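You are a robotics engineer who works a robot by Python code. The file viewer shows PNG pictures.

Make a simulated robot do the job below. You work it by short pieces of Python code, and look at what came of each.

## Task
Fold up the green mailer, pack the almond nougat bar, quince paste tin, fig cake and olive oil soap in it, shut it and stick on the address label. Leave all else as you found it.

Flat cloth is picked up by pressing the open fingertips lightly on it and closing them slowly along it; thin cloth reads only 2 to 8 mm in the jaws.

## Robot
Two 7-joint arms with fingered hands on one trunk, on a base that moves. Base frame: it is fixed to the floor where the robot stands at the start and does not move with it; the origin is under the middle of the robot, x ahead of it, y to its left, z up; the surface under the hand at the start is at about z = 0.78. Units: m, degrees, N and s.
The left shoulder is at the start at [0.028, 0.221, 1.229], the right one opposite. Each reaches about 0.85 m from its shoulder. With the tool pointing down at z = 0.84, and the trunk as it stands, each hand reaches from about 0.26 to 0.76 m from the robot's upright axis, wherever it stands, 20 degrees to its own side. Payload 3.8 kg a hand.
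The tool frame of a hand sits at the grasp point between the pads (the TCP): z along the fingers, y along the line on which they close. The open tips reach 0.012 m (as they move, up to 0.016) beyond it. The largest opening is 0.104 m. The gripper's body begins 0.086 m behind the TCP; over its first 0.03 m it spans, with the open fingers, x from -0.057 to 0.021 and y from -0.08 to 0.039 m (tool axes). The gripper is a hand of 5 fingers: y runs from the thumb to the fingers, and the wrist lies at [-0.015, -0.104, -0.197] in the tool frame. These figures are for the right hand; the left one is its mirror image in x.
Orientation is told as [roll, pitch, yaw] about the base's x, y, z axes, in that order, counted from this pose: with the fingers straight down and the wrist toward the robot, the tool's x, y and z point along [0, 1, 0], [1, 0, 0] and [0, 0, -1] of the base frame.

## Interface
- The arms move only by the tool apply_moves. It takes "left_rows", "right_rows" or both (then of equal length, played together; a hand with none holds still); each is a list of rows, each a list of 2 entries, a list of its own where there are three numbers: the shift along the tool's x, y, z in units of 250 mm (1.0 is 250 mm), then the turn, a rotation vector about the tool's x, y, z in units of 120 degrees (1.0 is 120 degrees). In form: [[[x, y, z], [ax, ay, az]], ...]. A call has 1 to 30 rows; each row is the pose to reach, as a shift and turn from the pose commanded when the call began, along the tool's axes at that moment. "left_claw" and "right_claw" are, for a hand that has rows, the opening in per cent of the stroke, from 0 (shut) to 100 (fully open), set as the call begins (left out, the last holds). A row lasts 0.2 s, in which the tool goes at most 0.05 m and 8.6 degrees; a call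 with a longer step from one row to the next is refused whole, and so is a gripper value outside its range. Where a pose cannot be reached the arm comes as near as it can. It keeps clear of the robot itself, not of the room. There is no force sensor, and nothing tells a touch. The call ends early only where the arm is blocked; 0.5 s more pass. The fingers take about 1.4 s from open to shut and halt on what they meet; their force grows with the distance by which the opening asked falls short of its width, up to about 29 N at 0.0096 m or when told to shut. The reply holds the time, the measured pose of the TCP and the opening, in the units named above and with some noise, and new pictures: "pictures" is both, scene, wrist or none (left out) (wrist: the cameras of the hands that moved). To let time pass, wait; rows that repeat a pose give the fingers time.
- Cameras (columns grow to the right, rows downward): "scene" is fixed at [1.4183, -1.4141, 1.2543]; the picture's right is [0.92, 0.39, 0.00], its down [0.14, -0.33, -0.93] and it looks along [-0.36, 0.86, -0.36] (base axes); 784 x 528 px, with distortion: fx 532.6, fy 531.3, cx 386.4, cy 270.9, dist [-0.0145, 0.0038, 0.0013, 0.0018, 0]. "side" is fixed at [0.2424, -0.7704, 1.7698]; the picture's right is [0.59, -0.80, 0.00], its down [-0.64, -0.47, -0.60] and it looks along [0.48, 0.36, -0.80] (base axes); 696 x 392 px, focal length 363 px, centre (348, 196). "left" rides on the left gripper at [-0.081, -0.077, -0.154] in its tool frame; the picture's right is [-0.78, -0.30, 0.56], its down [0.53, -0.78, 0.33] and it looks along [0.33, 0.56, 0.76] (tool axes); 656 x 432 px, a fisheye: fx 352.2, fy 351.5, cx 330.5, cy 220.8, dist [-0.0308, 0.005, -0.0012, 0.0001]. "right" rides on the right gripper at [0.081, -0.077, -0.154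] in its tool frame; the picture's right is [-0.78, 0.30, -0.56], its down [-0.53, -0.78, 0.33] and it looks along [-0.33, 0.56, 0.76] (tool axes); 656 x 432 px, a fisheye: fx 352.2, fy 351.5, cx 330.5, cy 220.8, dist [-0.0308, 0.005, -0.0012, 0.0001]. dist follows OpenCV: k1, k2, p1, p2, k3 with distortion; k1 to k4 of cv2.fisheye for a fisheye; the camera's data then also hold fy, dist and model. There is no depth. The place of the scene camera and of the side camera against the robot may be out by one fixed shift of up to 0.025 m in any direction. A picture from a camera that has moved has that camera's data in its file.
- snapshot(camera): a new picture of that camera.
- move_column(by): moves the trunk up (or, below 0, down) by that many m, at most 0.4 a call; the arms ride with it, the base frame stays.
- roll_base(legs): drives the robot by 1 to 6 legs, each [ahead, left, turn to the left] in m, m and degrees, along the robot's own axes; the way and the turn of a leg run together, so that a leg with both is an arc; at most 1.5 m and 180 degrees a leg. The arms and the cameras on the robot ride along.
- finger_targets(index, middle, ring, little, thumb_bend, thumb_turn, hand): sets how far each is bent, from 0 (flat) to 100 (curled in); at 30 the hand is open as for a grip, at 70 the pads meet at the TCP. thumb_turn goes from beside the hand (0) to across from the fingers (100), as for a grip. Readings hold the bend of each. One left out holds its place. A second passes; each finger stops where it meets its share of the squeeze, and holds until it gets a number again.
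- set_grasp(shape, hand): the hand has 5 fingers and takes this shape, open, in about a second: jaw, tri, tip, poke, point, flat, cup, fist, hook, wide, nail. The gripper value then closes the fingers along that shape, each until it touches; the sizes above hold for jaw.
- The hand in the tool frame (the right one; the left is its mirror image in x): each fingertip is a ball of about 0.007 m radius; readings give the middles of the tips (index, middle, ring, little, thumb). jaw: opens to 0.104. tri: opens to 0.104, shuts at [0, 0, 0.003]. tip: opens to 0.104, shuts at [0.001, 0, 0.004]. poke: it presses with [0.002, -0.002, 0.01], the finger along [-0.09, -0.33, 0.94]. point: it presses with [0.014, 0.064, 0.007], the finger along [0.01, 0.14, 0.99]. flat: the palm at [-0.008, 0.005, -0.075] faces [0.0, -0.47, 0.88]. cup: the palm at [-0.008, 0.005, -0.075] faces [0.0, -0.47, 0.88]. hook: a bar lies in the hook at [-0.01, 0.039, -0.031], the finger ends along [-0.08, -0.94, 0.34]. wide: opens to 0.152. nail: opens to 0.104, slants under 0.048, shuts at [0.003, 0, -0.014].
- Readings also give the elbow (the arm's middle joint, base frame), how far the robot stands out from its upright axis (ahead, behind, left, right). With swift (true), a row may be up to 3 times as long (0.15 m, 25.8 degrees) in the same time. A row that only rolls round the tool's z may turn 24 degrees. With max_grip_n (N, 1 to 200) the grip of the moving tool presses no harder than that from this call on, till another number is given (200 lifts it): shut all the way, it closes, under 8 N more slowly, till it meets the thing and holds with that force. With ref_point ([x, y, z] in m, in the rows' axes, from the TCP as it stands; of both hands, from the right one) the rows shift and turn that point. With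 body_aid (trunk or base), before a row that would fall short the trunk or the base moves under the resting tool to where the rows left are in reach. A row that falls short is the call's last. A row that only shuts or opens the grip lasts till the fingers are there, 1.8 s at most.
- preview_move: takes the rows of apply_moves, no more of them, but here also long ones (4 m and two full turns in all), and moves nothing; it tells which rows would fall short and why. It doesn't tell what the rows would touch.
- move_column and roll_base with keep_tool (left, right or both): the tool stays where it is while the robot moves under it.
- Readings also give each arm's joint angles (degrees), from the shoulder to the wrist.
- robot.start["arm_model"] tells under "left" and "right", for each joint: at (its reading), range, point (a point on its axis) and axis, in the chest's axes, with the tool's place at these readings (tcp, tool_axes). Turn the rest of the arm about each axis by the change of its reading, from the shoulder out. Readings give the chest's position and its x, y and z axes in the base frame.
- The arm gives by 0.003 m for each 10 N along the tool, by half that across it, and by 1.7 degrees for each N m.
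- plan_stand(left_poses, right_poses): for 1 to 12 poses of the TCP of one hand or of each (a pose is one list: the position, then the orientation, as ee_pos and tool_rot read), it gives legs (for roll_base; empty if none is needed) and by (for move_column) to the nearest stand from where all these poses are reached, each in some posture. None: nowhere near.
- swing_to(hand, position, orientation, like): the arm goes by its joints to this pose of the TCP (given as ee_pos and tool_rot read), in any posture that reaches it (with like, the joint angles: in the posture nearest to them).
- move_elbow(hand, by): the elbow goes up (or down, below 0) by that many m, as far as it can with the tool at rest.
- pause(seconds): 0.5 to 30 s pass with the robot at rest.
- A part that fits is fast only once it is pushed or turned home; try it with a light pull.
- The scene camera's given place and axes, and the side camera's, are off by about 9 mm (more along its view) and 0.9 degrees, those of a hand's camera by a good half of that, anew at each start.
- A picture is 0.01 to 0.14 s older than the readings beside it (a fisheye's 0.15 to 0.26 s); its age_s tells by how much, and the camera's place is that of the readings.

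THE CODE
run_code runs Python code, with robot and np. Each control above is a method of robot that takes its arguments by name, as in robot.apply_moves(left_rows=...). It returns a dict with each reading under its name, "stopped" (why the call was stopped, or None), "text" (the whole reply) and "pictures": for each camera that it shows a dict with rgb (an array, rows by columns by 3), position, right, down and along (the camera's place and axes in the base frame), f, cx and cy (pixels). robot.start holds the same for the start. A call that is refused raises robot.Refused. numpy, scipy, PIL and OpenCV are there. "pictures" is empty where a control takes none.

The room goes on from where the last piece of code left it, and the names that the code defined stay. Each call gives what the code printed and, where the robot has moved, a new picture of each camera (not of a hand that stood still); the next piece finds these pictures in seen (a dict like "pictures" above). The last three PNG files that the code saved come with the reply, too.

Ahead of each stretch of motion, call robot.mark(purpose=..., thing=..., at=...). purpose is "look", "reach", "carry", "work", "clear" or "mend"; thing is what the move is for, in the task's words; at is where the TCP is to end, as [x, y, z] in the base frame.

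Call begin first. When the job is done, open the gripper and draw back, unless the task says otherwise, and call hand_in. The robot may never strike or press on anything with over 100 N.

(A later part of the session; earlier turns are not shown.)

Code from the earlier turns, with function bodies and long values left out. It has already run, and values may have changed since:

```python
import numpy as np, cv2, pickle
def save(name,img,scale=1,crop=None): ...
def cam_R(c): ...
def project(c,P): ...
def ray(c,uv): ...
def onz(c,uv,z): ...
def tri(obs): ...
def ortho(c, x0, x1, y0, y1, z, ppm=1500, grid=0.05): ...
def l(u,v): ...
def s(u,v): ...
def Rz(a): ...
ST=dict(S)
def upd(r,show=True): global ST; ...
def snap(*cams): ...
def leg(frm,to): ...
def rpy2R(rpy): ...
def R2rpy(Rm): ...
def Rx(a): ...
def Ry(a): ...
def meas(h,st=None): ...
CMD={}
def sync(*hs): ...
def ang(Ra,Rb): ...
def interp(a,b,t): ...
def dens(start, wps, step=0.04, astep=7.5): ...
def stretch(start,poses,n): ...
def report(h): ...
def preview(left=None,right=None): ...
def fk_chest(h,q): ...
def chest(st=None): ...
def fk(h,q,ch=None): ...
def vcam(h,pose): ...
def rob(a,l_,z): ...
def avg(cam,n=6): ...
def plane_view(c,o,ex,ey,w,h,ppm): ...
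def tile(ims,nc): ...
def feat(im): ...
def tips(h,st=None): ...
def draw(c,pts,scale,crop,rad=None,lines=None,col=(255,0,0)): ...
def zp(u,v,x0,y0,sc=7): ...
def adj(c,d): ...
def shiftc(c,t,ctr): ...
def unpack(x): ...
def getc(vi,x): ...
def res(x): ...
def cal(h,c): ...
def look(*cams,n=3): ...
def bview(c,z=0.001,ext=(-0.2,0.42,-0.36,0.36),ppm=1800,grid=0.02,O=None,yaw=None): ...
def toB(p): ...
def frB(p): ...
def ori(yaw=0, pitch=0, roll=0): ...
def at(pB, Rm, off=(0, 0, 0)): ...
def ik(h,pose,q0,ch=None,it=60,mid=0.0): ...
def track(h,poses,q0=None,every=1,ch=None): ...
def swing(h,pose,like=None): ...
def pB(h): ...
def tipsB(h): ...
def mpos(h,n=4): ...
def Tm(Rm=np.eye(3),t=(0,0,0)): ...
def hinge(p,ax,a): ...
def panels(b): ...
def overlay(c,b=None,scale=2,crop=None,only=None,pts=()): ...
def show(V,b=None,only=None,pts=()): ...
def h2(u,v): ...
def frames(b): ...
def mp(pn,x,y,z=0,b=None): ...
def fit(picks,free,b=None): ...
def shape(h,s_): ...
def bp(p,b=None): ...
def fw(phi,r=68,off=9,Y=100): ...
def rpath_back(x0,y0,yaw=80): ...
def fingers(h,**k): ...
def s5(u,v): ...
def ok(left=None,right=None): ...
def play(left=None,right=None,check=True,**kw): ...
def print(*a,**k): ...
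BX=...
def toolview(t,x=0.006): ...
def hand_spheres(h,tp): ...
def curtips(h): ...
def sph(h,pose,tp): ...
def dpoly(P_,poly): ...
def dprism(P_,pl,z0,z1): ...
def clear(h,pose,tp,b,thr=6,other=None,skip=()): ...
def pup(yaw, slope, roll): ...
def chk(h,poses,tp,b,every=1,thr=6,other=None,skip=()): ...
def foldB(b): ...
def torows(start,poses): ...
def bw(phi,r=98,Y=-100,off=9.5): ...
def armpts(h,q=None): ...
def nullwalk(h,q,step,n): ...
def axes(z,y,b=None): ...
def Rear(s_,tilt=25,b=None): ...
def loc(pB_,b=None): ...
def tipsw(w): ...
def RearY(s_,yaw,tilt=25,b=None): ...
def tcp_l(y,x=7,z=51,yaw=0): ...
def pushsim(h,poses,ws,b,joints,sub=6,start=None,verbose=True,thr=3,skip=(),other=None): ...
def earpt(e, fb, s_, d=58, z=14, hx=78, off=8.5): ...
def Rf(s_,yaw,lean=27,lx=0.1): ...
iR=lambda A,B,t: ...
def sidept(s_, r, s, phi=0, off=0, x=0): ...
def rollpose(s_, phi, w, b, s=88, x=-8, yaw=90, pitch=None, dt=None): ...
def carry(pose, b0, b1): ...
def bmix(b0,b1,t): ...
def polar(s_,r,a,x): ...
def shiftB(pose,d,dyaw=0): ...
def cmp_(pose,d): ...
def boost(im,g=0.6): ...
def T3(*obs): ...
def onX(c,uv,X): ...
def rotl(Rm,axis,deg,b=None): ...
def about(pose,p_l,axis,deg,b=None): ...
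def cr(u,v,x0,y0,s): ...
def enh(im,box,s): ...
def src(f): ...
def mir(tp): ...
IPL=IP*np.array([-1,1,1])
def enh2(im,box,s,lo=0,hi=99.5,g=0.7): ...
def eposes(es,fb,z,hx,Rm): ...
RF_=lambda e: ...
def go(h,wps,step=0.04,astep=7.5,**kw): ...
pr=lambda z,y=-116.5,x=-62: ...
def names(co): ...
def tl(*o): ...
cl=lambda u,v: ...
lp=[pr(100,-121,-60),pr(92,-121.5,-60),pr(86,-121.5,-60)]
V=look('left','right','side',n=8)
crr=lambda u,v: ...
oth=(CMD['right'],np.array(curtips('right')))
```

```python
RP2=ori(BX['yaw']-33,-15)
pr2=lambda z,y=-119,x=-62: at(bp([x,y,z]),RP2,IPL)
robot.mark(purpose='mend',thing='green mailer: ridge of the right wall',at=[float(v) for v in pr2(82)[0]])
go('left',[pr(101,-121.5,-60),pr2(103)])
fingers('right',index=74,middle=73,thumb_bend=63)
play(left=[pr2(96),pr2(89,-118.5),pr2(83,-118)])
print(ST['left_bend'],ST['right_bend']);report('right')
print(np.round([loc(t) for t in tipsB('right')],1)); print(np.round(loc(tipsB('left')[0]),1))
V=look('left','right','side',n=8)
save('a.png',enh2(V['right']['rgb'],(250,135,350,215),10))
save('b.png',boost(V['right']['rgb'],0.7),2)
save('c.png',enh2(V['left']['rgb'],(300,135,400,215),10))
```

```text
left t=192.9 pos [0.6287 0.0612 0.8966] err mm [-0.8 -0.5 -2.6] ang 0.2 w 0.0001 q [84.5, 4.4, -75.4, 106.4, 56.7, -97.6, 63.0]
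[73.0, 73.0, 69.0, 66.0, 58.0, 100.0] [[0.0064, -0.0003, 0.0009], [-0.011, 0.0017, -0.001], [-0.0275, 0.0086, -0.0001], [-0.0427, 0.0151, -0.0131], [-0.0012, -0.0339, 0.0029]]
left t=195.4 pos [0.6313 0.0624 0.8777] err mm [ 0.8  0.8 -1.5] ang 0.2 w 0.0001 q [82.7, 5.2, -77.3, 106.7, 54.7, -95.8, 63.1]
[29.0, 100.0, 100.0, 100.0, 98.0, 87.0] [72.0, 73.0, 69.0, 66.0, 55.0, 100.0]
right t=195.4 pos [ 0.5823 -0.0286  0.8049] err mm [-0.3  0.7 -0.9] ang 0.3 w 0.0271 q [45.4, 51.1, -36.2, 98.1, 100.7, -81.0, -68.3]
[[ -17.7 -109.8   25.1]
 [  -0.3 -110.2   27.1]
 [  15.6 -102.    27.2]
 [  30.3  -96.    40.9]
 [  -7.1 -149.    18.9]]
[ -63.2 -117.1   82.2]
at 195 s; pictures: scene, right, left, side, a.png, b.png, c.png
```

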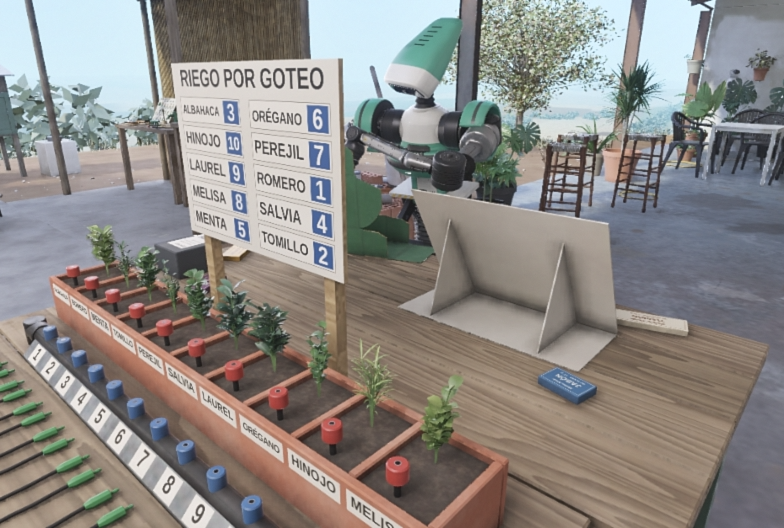

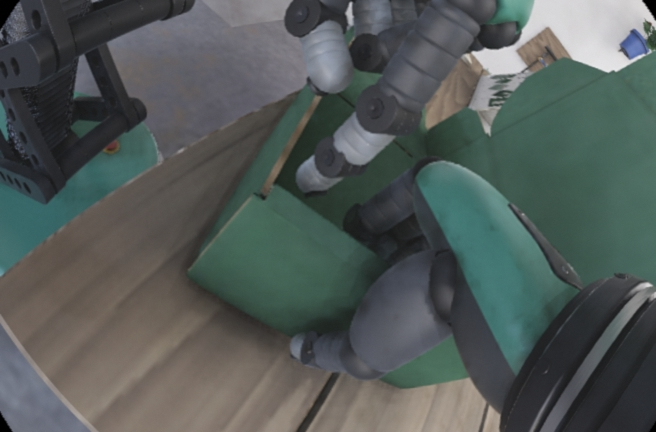

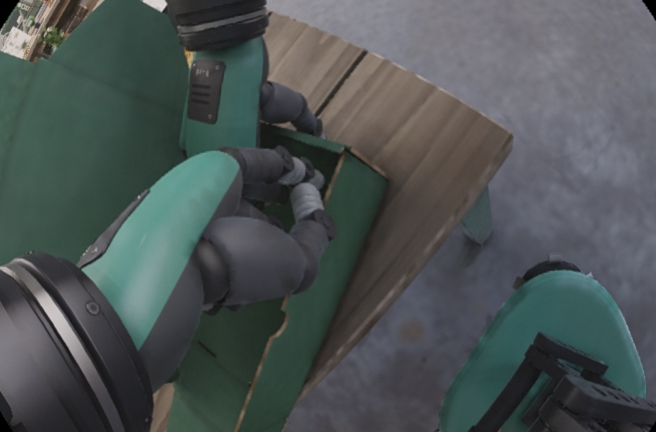

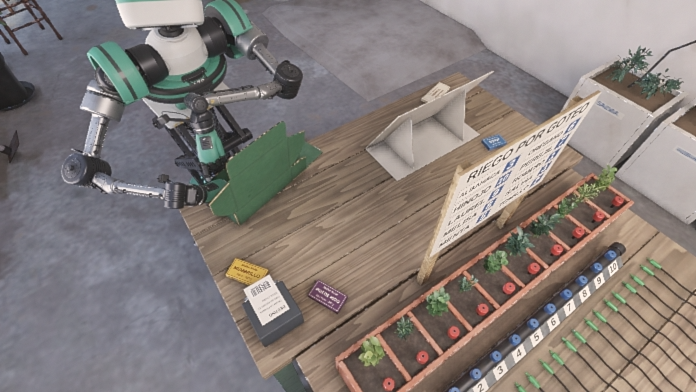

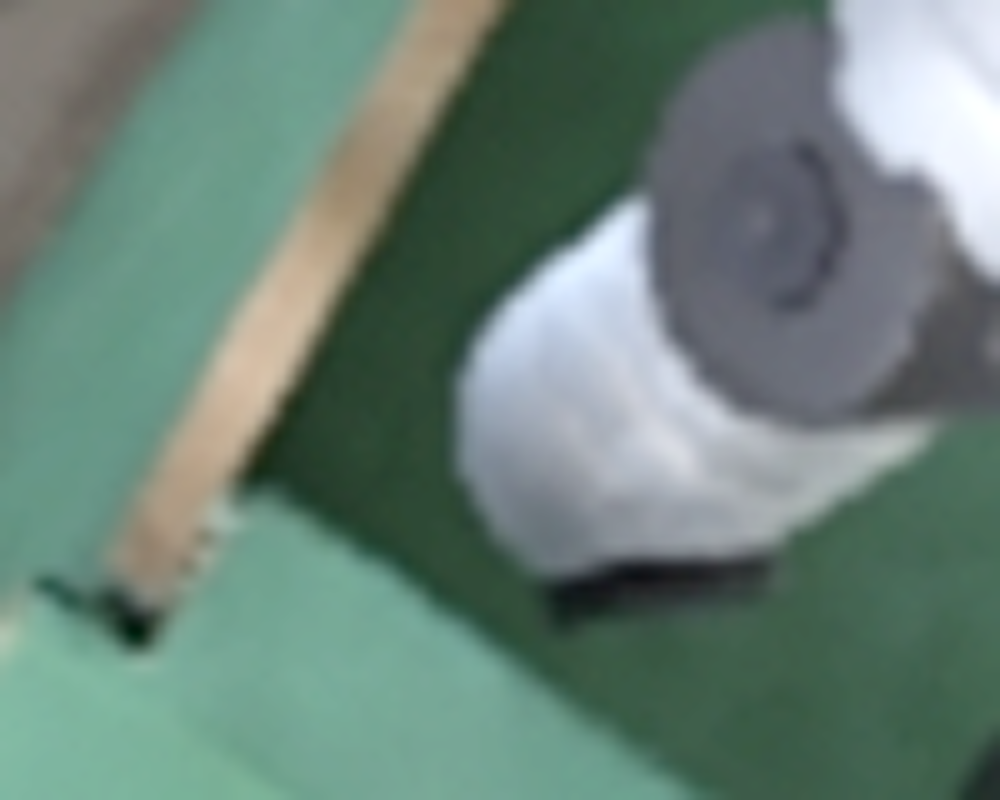

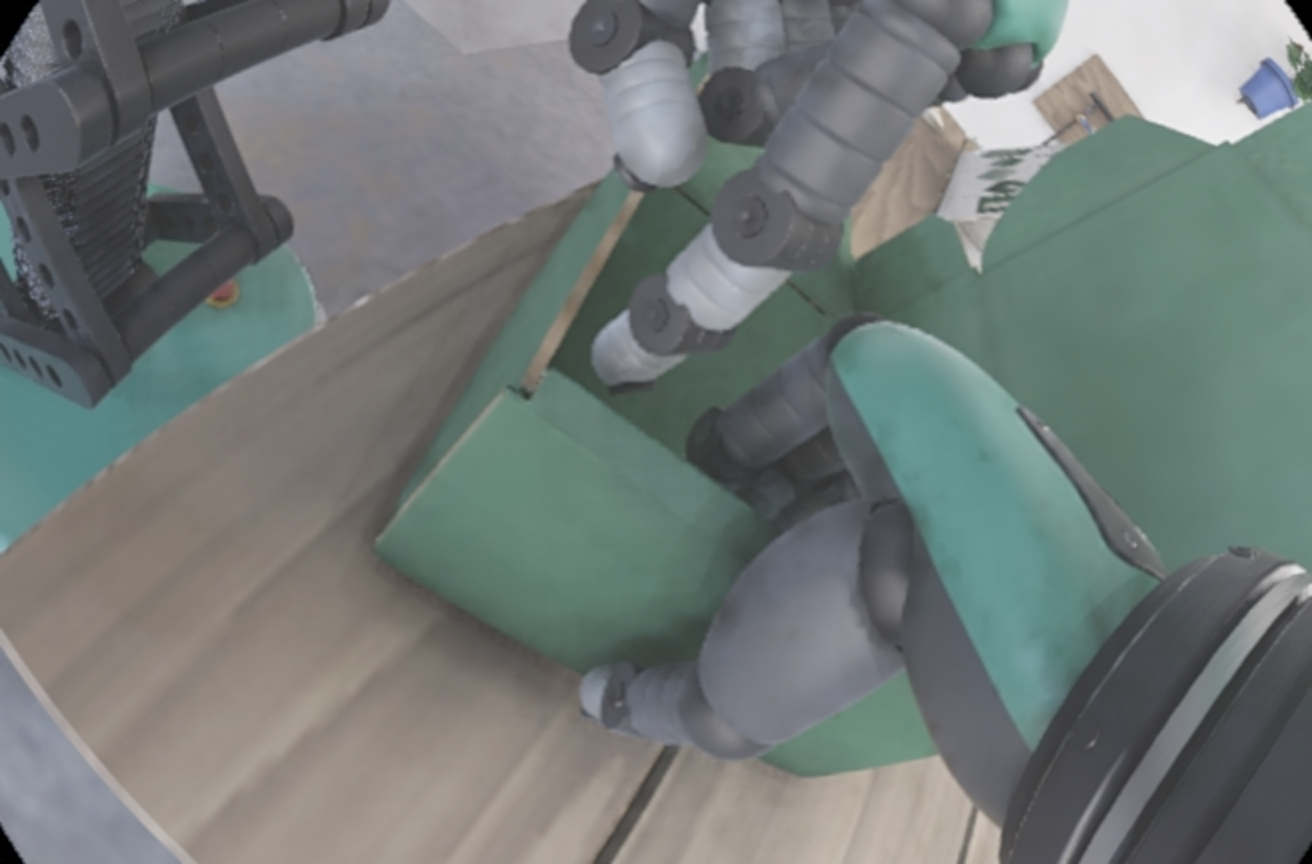

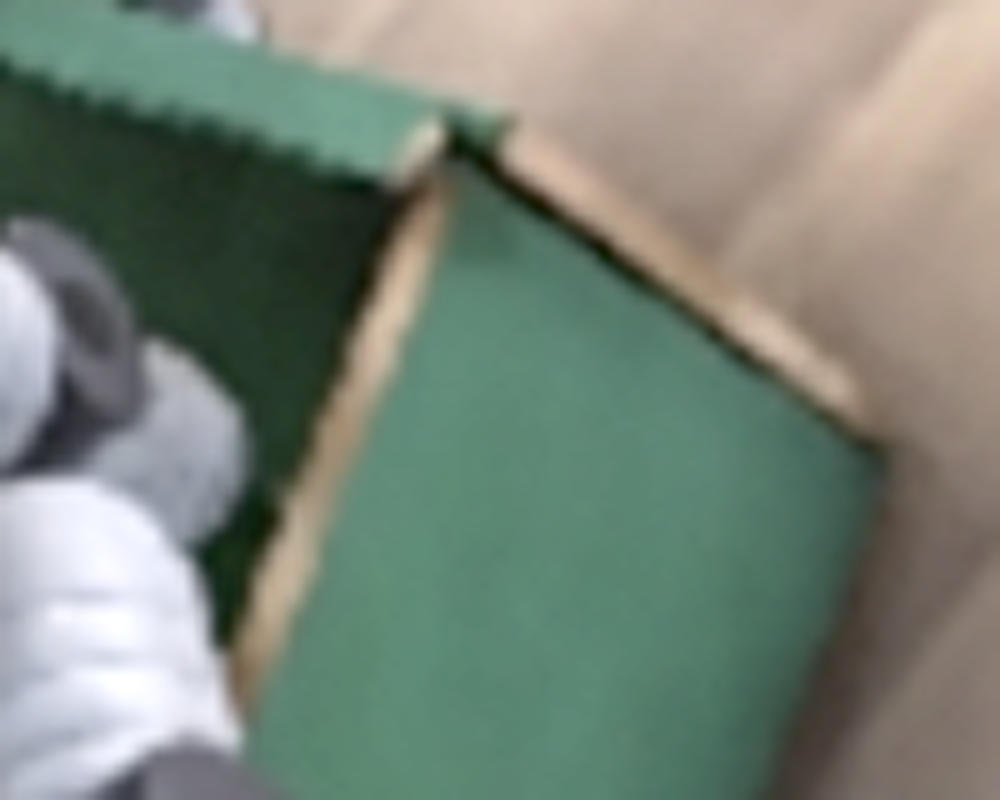

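```python
robot.mark(purpose='mend',thing='green mailer: ridge of the right wall',at=[float(v) for v in pr2(105)[0]])
play(left=[pr2(106,-118)])
fingers('right',thumb_bend=63)
print(np.round([loc(t) for t in tipsB('right')],1)); print(np.round(loc(tipsB('left')[0]),1))
V=look('left','right',n=8)
save('a.png',enh2(V['right']['rgb'],(250,135,350,215),10))
save('c.png',enh2(V['left']['rgb'],(300,135,400,215),10))
```

```text
left t=196.1 pos [0.6296 0.0612 0.9015] err mm [-0.9 -0.4 -0.7] ang 0.2 w 0.0001 q [84.5, 4.4, -74.8, 106.5, 56.8, -98.1, 62.7]
[73.0, 73.0, 69.0, 66.0, 62.0, 100.0] [[0.0057, 0.0006, -0.0011], [-0.0109, 0.0012, -0.0014], [-0.0275, 0.0086, -0.0001], [-0.0427, 0.0151, -0.0131], [0.0008, -0.022, 0.0043]]
[[ -16.8 -112.6   26.7]
 [  -0.3 -110.7   27.2]
 [  15.7 -102.    26.9]
 [  30.4  -96.1   40.7]
 [ -10.2 -133.8   18.4]]
[ -61.6 -118.5  105.8]
at 198 s; pictures: scene, right, left, side, a.png, c.png
```

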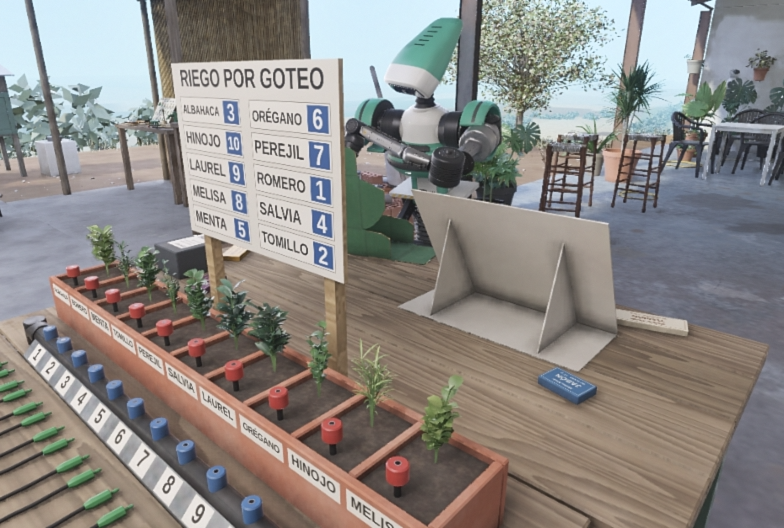

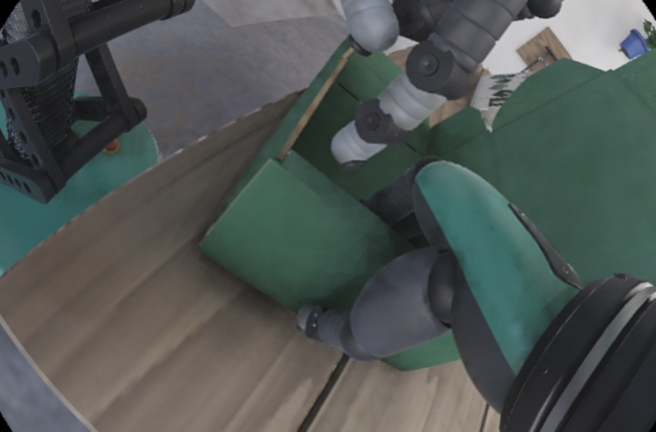

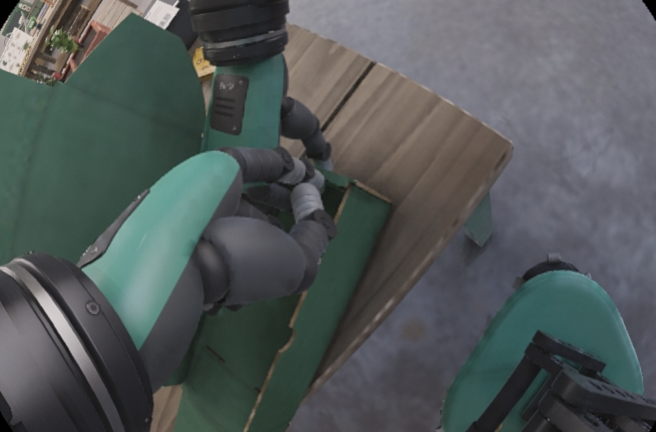

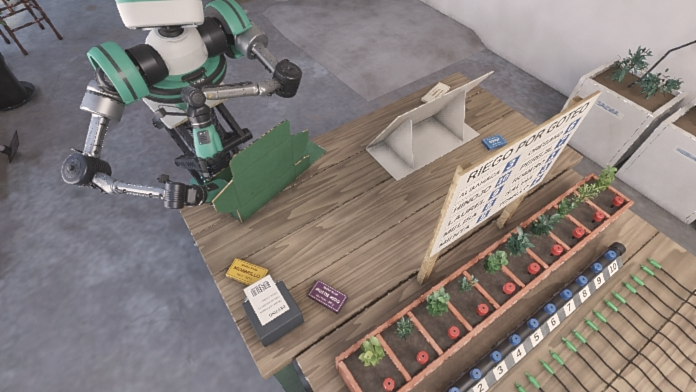

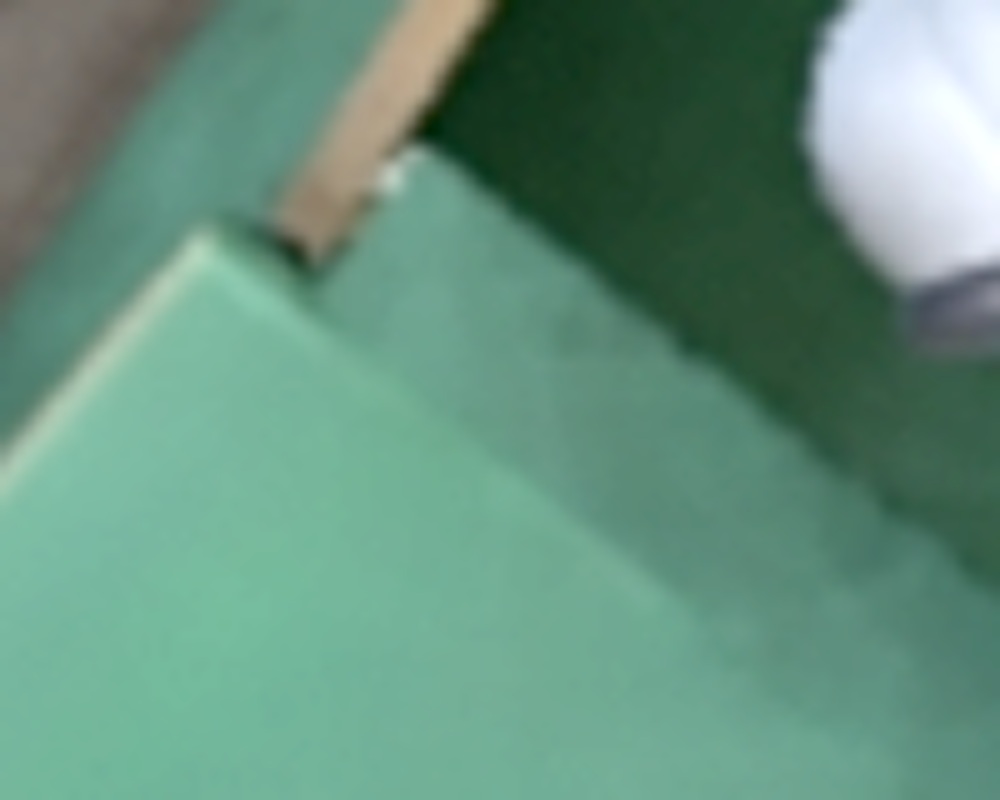

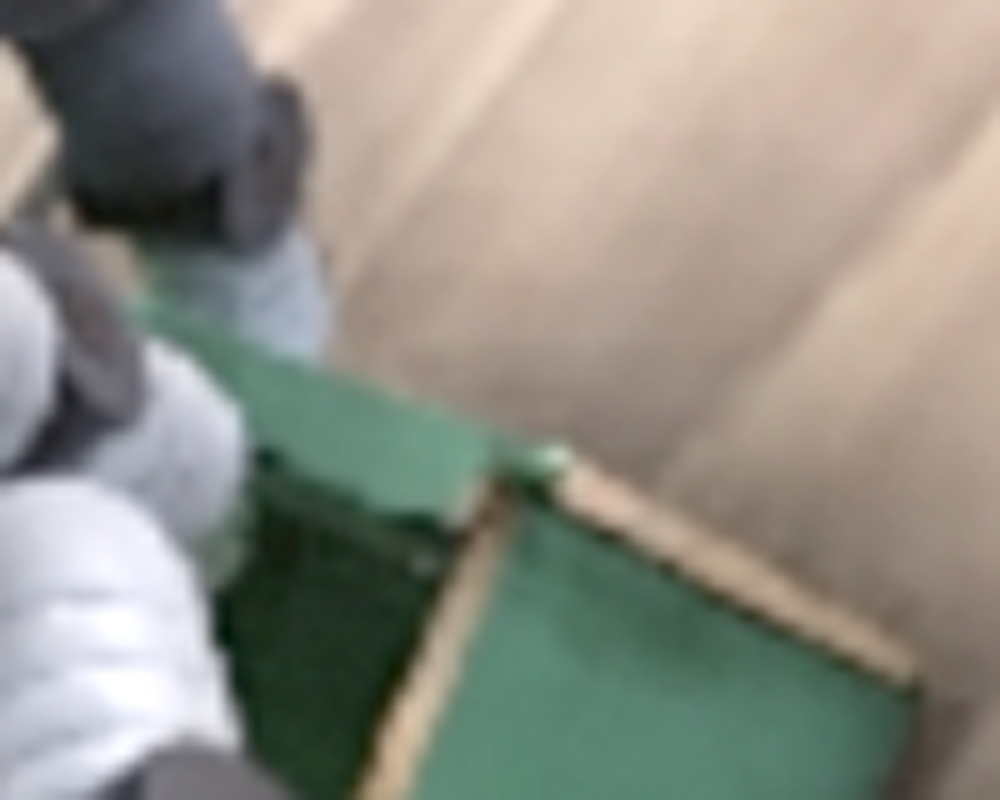

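```python
ri,_=tl((V['left'],cl(447,520)),(V['right'],crr(425,143))); print(ri)
print('ridge outer end',tl((V['left'],cl(495,460)),(V['right'],crr(315,290))))
yy=ri[1]+0.7
lp=[pr2(97,yy),pr2(89,yy+0.3),pr2(83,yy+0.6)]
robot.mark(purpose='work',thing='green mailer: ridge of the right wall',at=[float(v) for v in lp[-1][0]])
play(left=lp)
print(ST['left_bend'],ST['right_bend']);report('right')
print(np.round([loc(t) for t in tipsB('right')],1)); print(np.round(loc(tipsB('left')[0]),1))
V=look('left','right',n=8)
save('a.png',enh2(V['right']['rgb'],(250,135,350,215),10))
save('c.png',enh2(V['left']['rgb'],(300,135,400,215),10))
```

```text
[ -75.5 -122.6   92.8]
ridge outer end (array([ -75.1, -127.7,   89. ]), ([0.0002, 0.0002],))
left t=198.7 pos [0.6235 0.0625 0.8866] err mm [-3.7  0.6  7.4] ang 2.9 w 0.0001 q [83.8, 5.1, -77.1, 107.5, 54.0, -94.4, 64.0]
[26.0, 100.0, 100.0, 100.0, 98.0, 87.0] [75.0, 73.0, 69.0, 66.0, 67.0, 100.0]
right t=198.7 pos [ 0.5812 -0.0268  0.8049] err mm [-1.4  2.5 -0.9] ang 0.4 w 0.0072 q [45.5, 51.1, -36.2, 98.1, 100.6, -81.0, -68.3]
[[ -16.5 -119.2   28. ]
 [  -3.1 -111.9   27.1]
 [  13.9 -103.3   27.2]
 [  28.7  -97.5   41.1]
 [  -9.6 -137.5   17.7]]
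[ -62.2 -129.4   94.6]
at 199 s; pictures: scene, left, side, a.png, c.png
```

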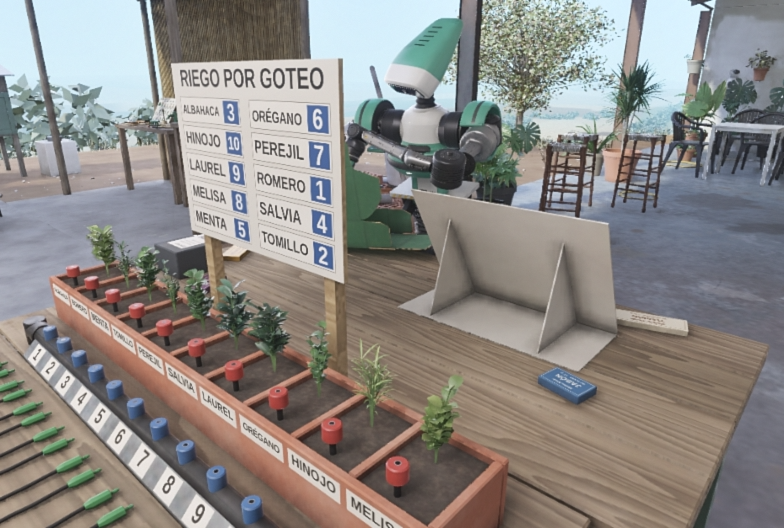

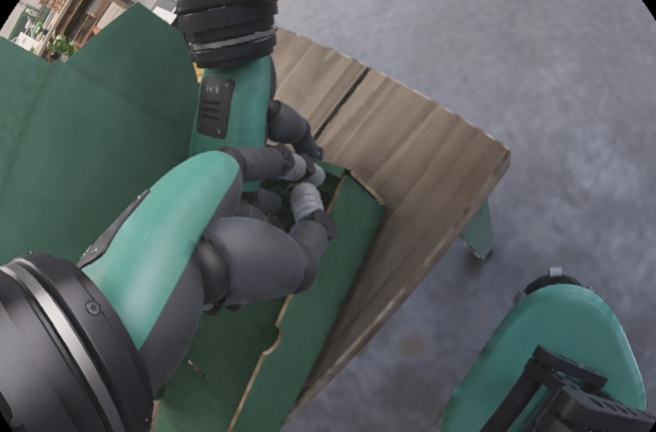

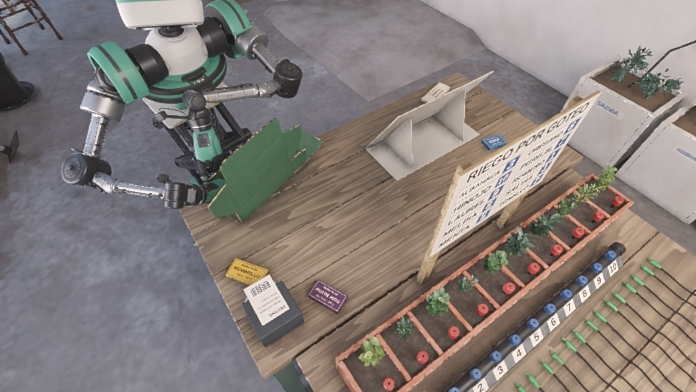

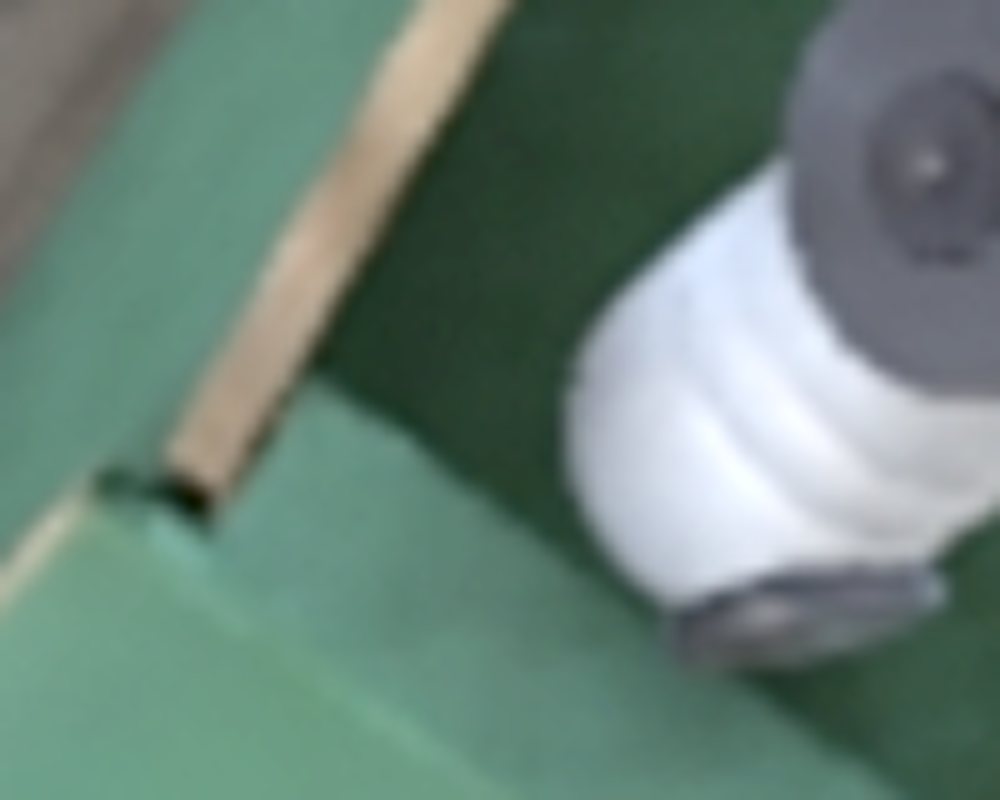

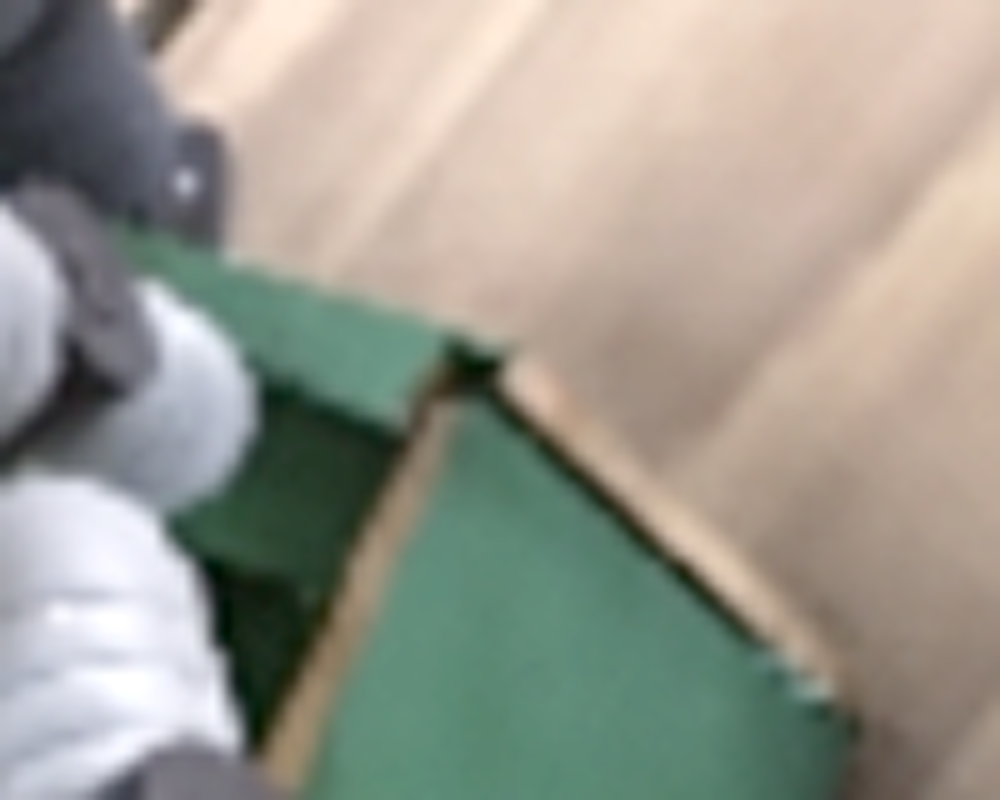

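```python
print('ridge inner corner',tl((V['left'],cl(402,425)),(V['right'],crr(320,375))))
print('ridge outer end',tl((V['left'],cl(447,345)),(V['right'],crr(210,535))))
print('outer top corner (outer face)',tl((V['left'],cl(512,352)),(V['right'],crr(85,490))))
print('front top end',tl((V['left'],cl(447,405)),(V['right'],crr(190,470))))
save('b.png',boost(V['right']['rgb'],0.7),2)
save('a.png',boost(V['left']['rgb'],0.7),2)
```

```text
ridge inner corner (array([ -74.7, -135.1,   90. ]), ([0.0012, 0.0012],))
ridge outer end (array([ -74.2, -141.2,   87.5]), ([0.0008, 0.0008],))
outer top corner (outer face) (array([ -78.4, -142.5,   86.9]), ([0.0008, 0.0008],))
front top end (array([ -75.5, -137.9,   86.1]), ([0.0005, 0.0005],))
at 199 s; pictures: b.png, a.png
```

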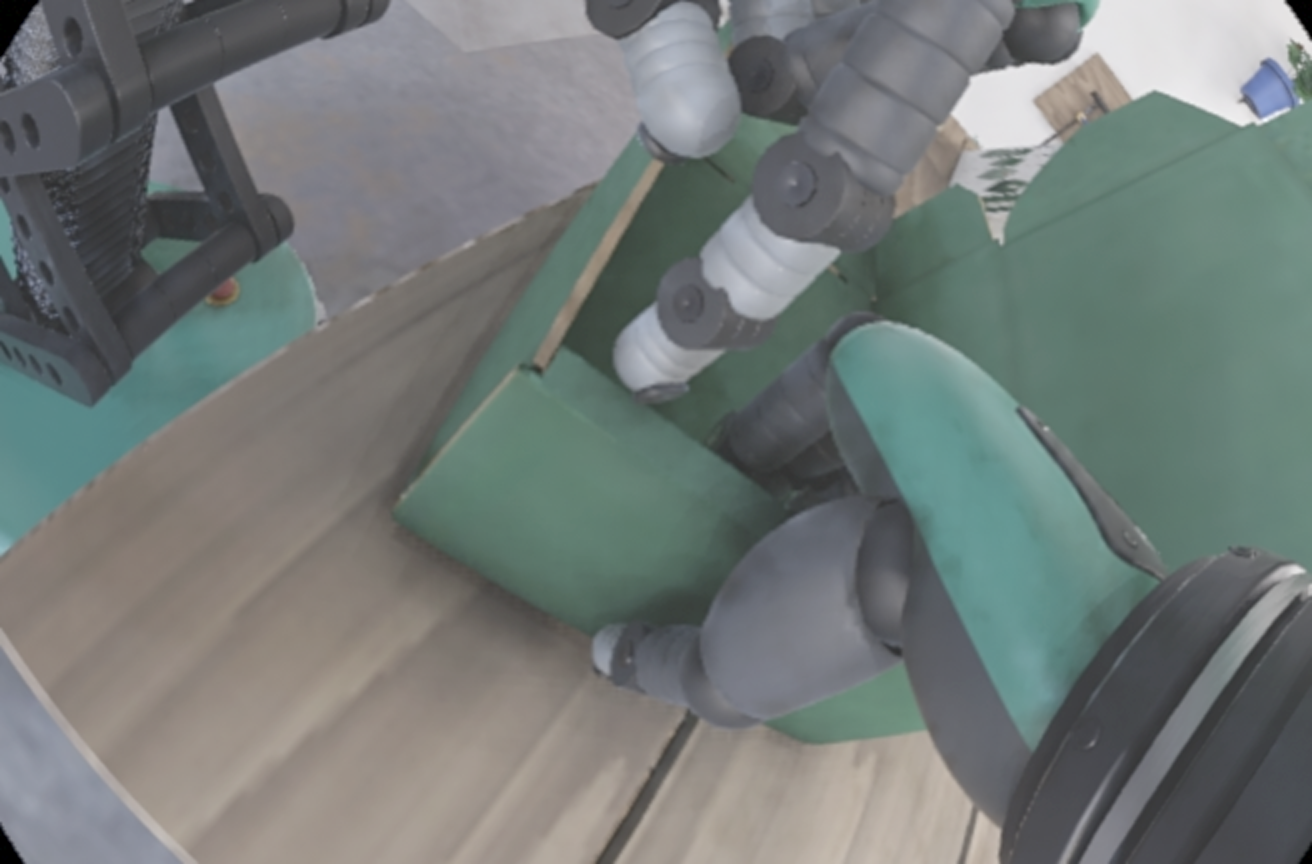

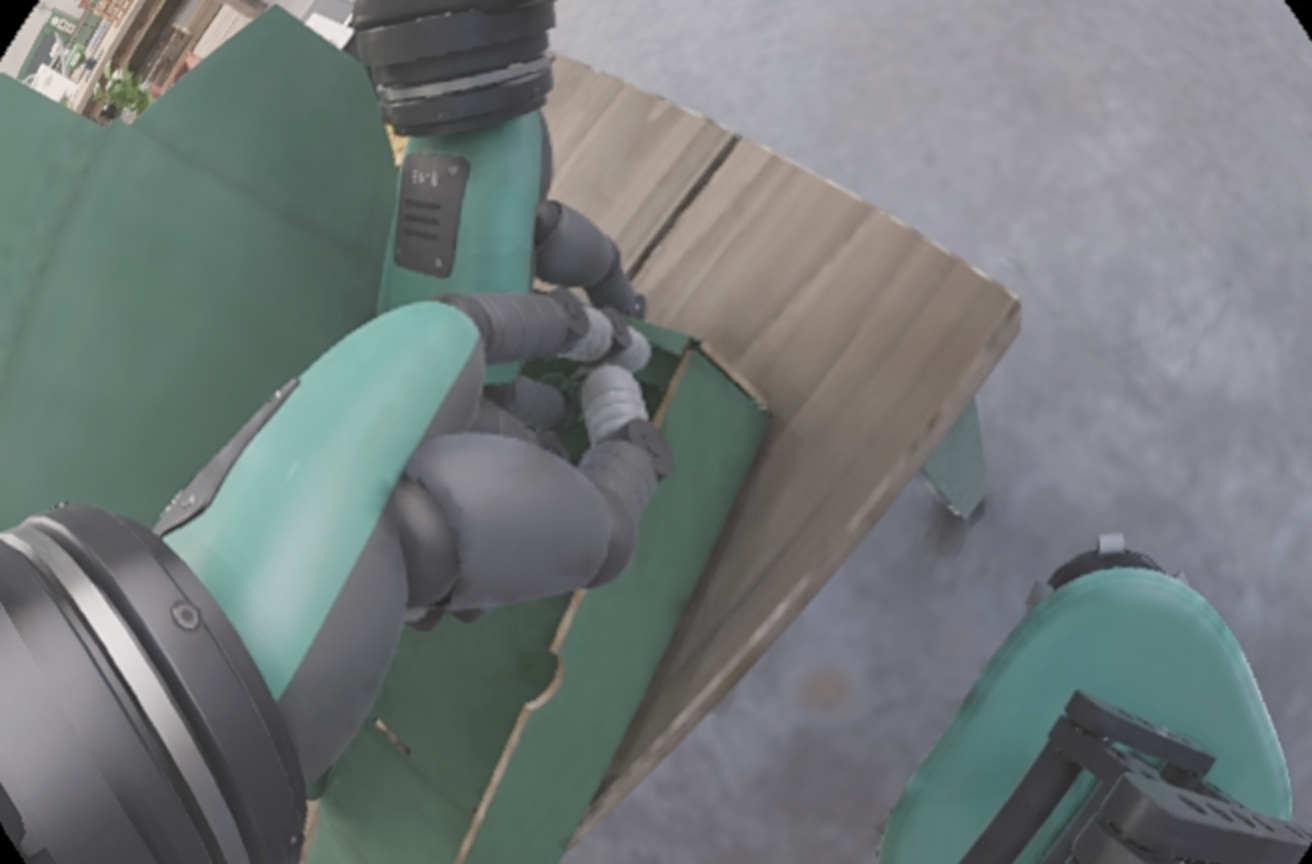

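```python
robot.mark(purpose='clear',thing='green mailer: right inner panel',at=[float(v) for v in CMD['right'][0]])
fingers('right',index=64,middle=64,ring=64,little=62)
print(np.round([loc(t) for t in tipsB('right')],1)); print(np.round(loc(tipsB('left')[0]),1)); report('left')
V=look('left','right',n=8)
save('a.png',enh2(V['right']['rgb'],(250,135,350,215),10))
save('c.png',enh2(V['left']['rgb'],(300,135,400,215),10))
```

```text
[64.0, 63.0, 64.0, 63.0, 61.0, 100.0] [[0.0009, 0.0136, 0.0038], [-0.0112, 0.0149, 0.0044], [-0.0263, 0.0152, 0.0], [-0.0436, 0.0183, -0.0132], [-0.0006, -0.0261, 0.0048]]
[[ -15.   -99.9   24.4]
 [  -3.   -97.7   24. ]
 [  12.1  -96.8   28.5]
 [  29.2  -94.2   42.1]
 [ -10.5 -139.    18.2]]
[ -63.5 -125.7   96.3]
left t=200.6 pos [0.624  0.0639 0.8882] err mm [-3.2  2.   9. ] ang 2.9 w 0.0001 q [83.8, 5.2, -77.2, 107.7, 53.9, -94.5, 64.1]
at 201 s; pictures: scene, right, side, a.png, c.png
```

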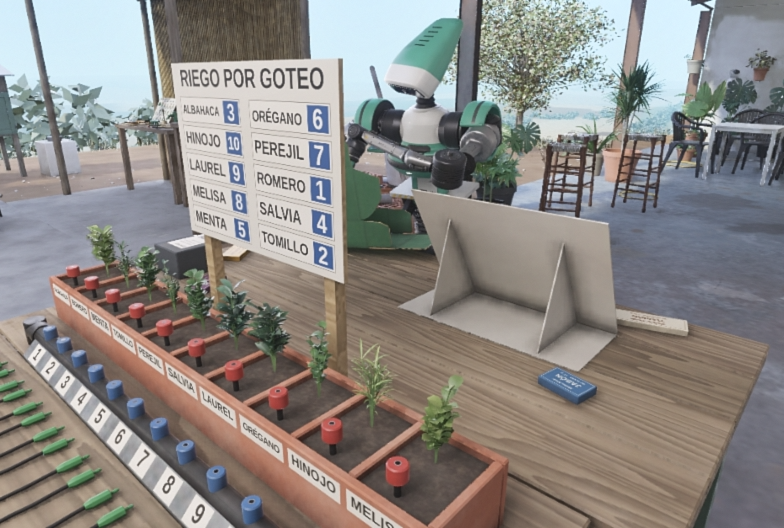

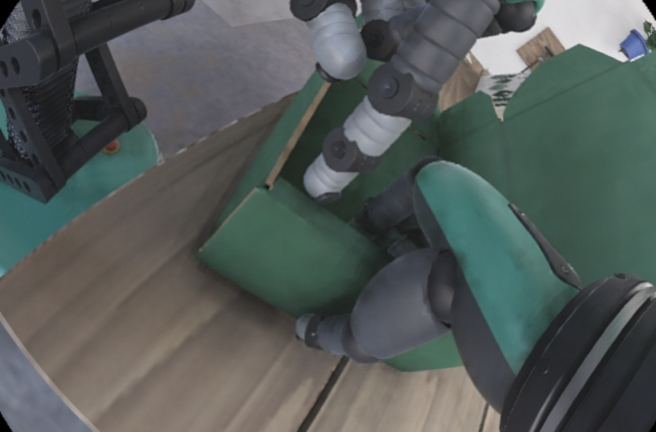

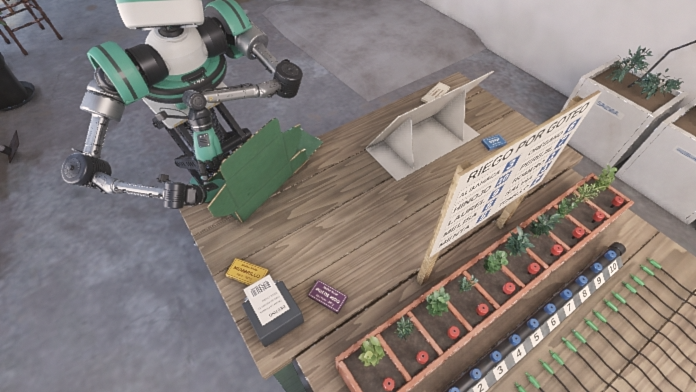

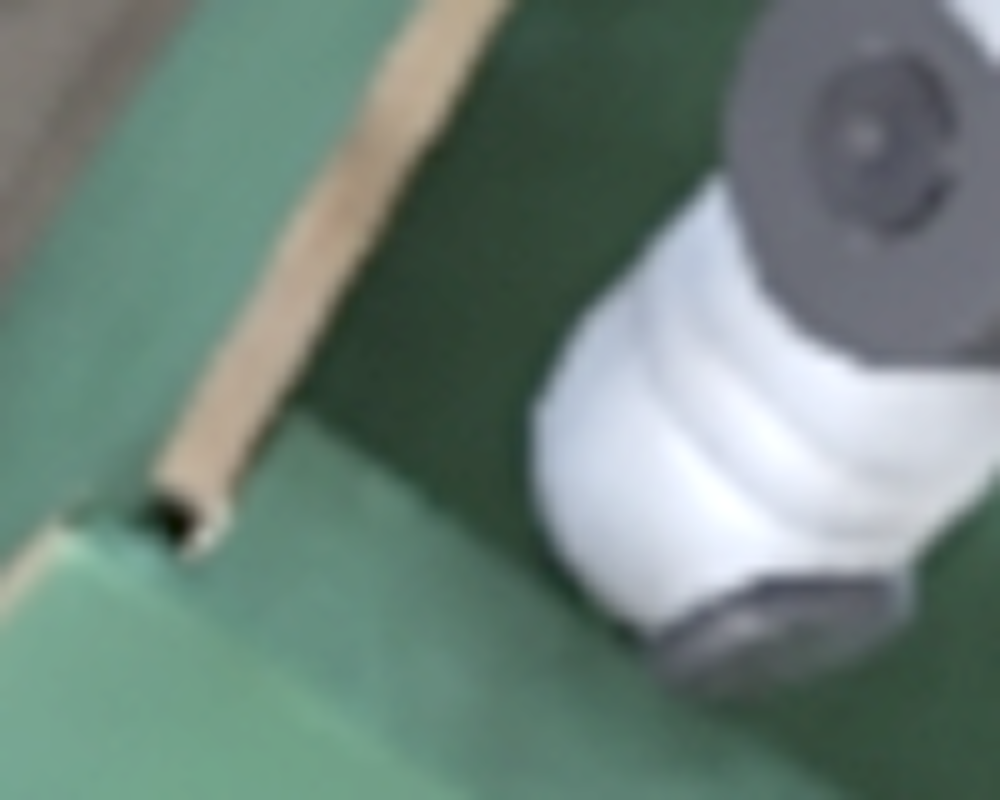

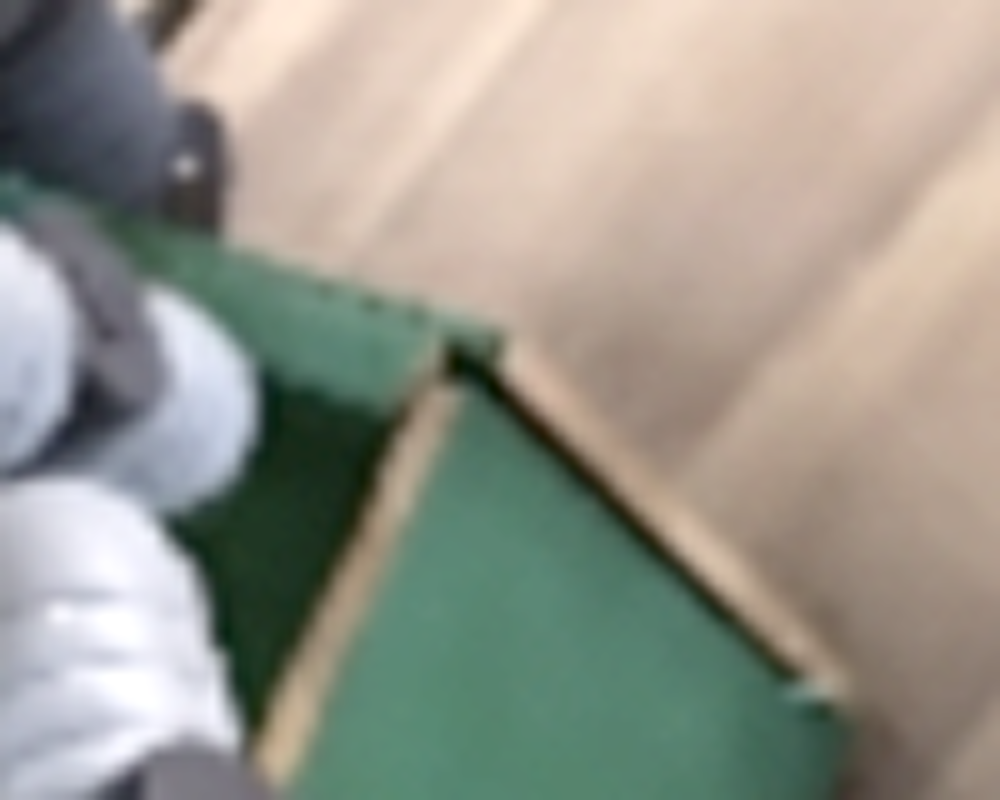

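```python
print('ridge inner corner',tl((V['left'],cl(388,412)),(V['right'],crr(305,412))))
print('ridge outer end',tl((V['left'],cl(440,335)),(V['right'],crr(190,565))))
lp=[pr2(z,y) for z,y in [(86,-120.5),(88.5,-120),(91,-119.5),(93,-119.5),(95,-119.5),(97,-119.5),(100,-119.5),(110,-118)]]
lw=[at(bp([-52,-60,122]),ori(BX['yaw']-50,5),IPL)]
seq=lp+dens(lp[-1],lw)
robot.mark(purpose='clear',thing='green mailer: ridge of the right wall',at=[float(v) for v in seq[-1][0]])
play(left=seq)
print(np.round([loc(t) for t in tipsB('right')],1))
V=look('left','right','side',n=8)
save('a.png',boost(V['left']['rgb'],0.55),2)
save('b.png',boost(V['right']['rgb'],0.7),2)
```

```text
ridge inner corner (array([ -74.1, -134.4,   87.7]), ([0.0012, 0.0012],))
ridge outer end (array([ -74. , -140.6,   85.2]), ([0.0009, 0.0009],))
left t=204.0 pos [0.6962 0.0312 0.8947] err mm [-2.2 -0.2 -1.6] ang 0.3 w 0.0001 q [79.7, 32.2, -75.6, 130.1, 47.1, -74.1, 47.1]
[[ -17.  -100.1   22.8]
 [  -1.1  -99.3   23.8]
 [  13.9  -98.4   28.3]
 [  31.   -95.8   41.8]
 [  -8.5 -140.6   18. ]]
at 204 s; pictures: scene, left, side, a.png, b.png
```

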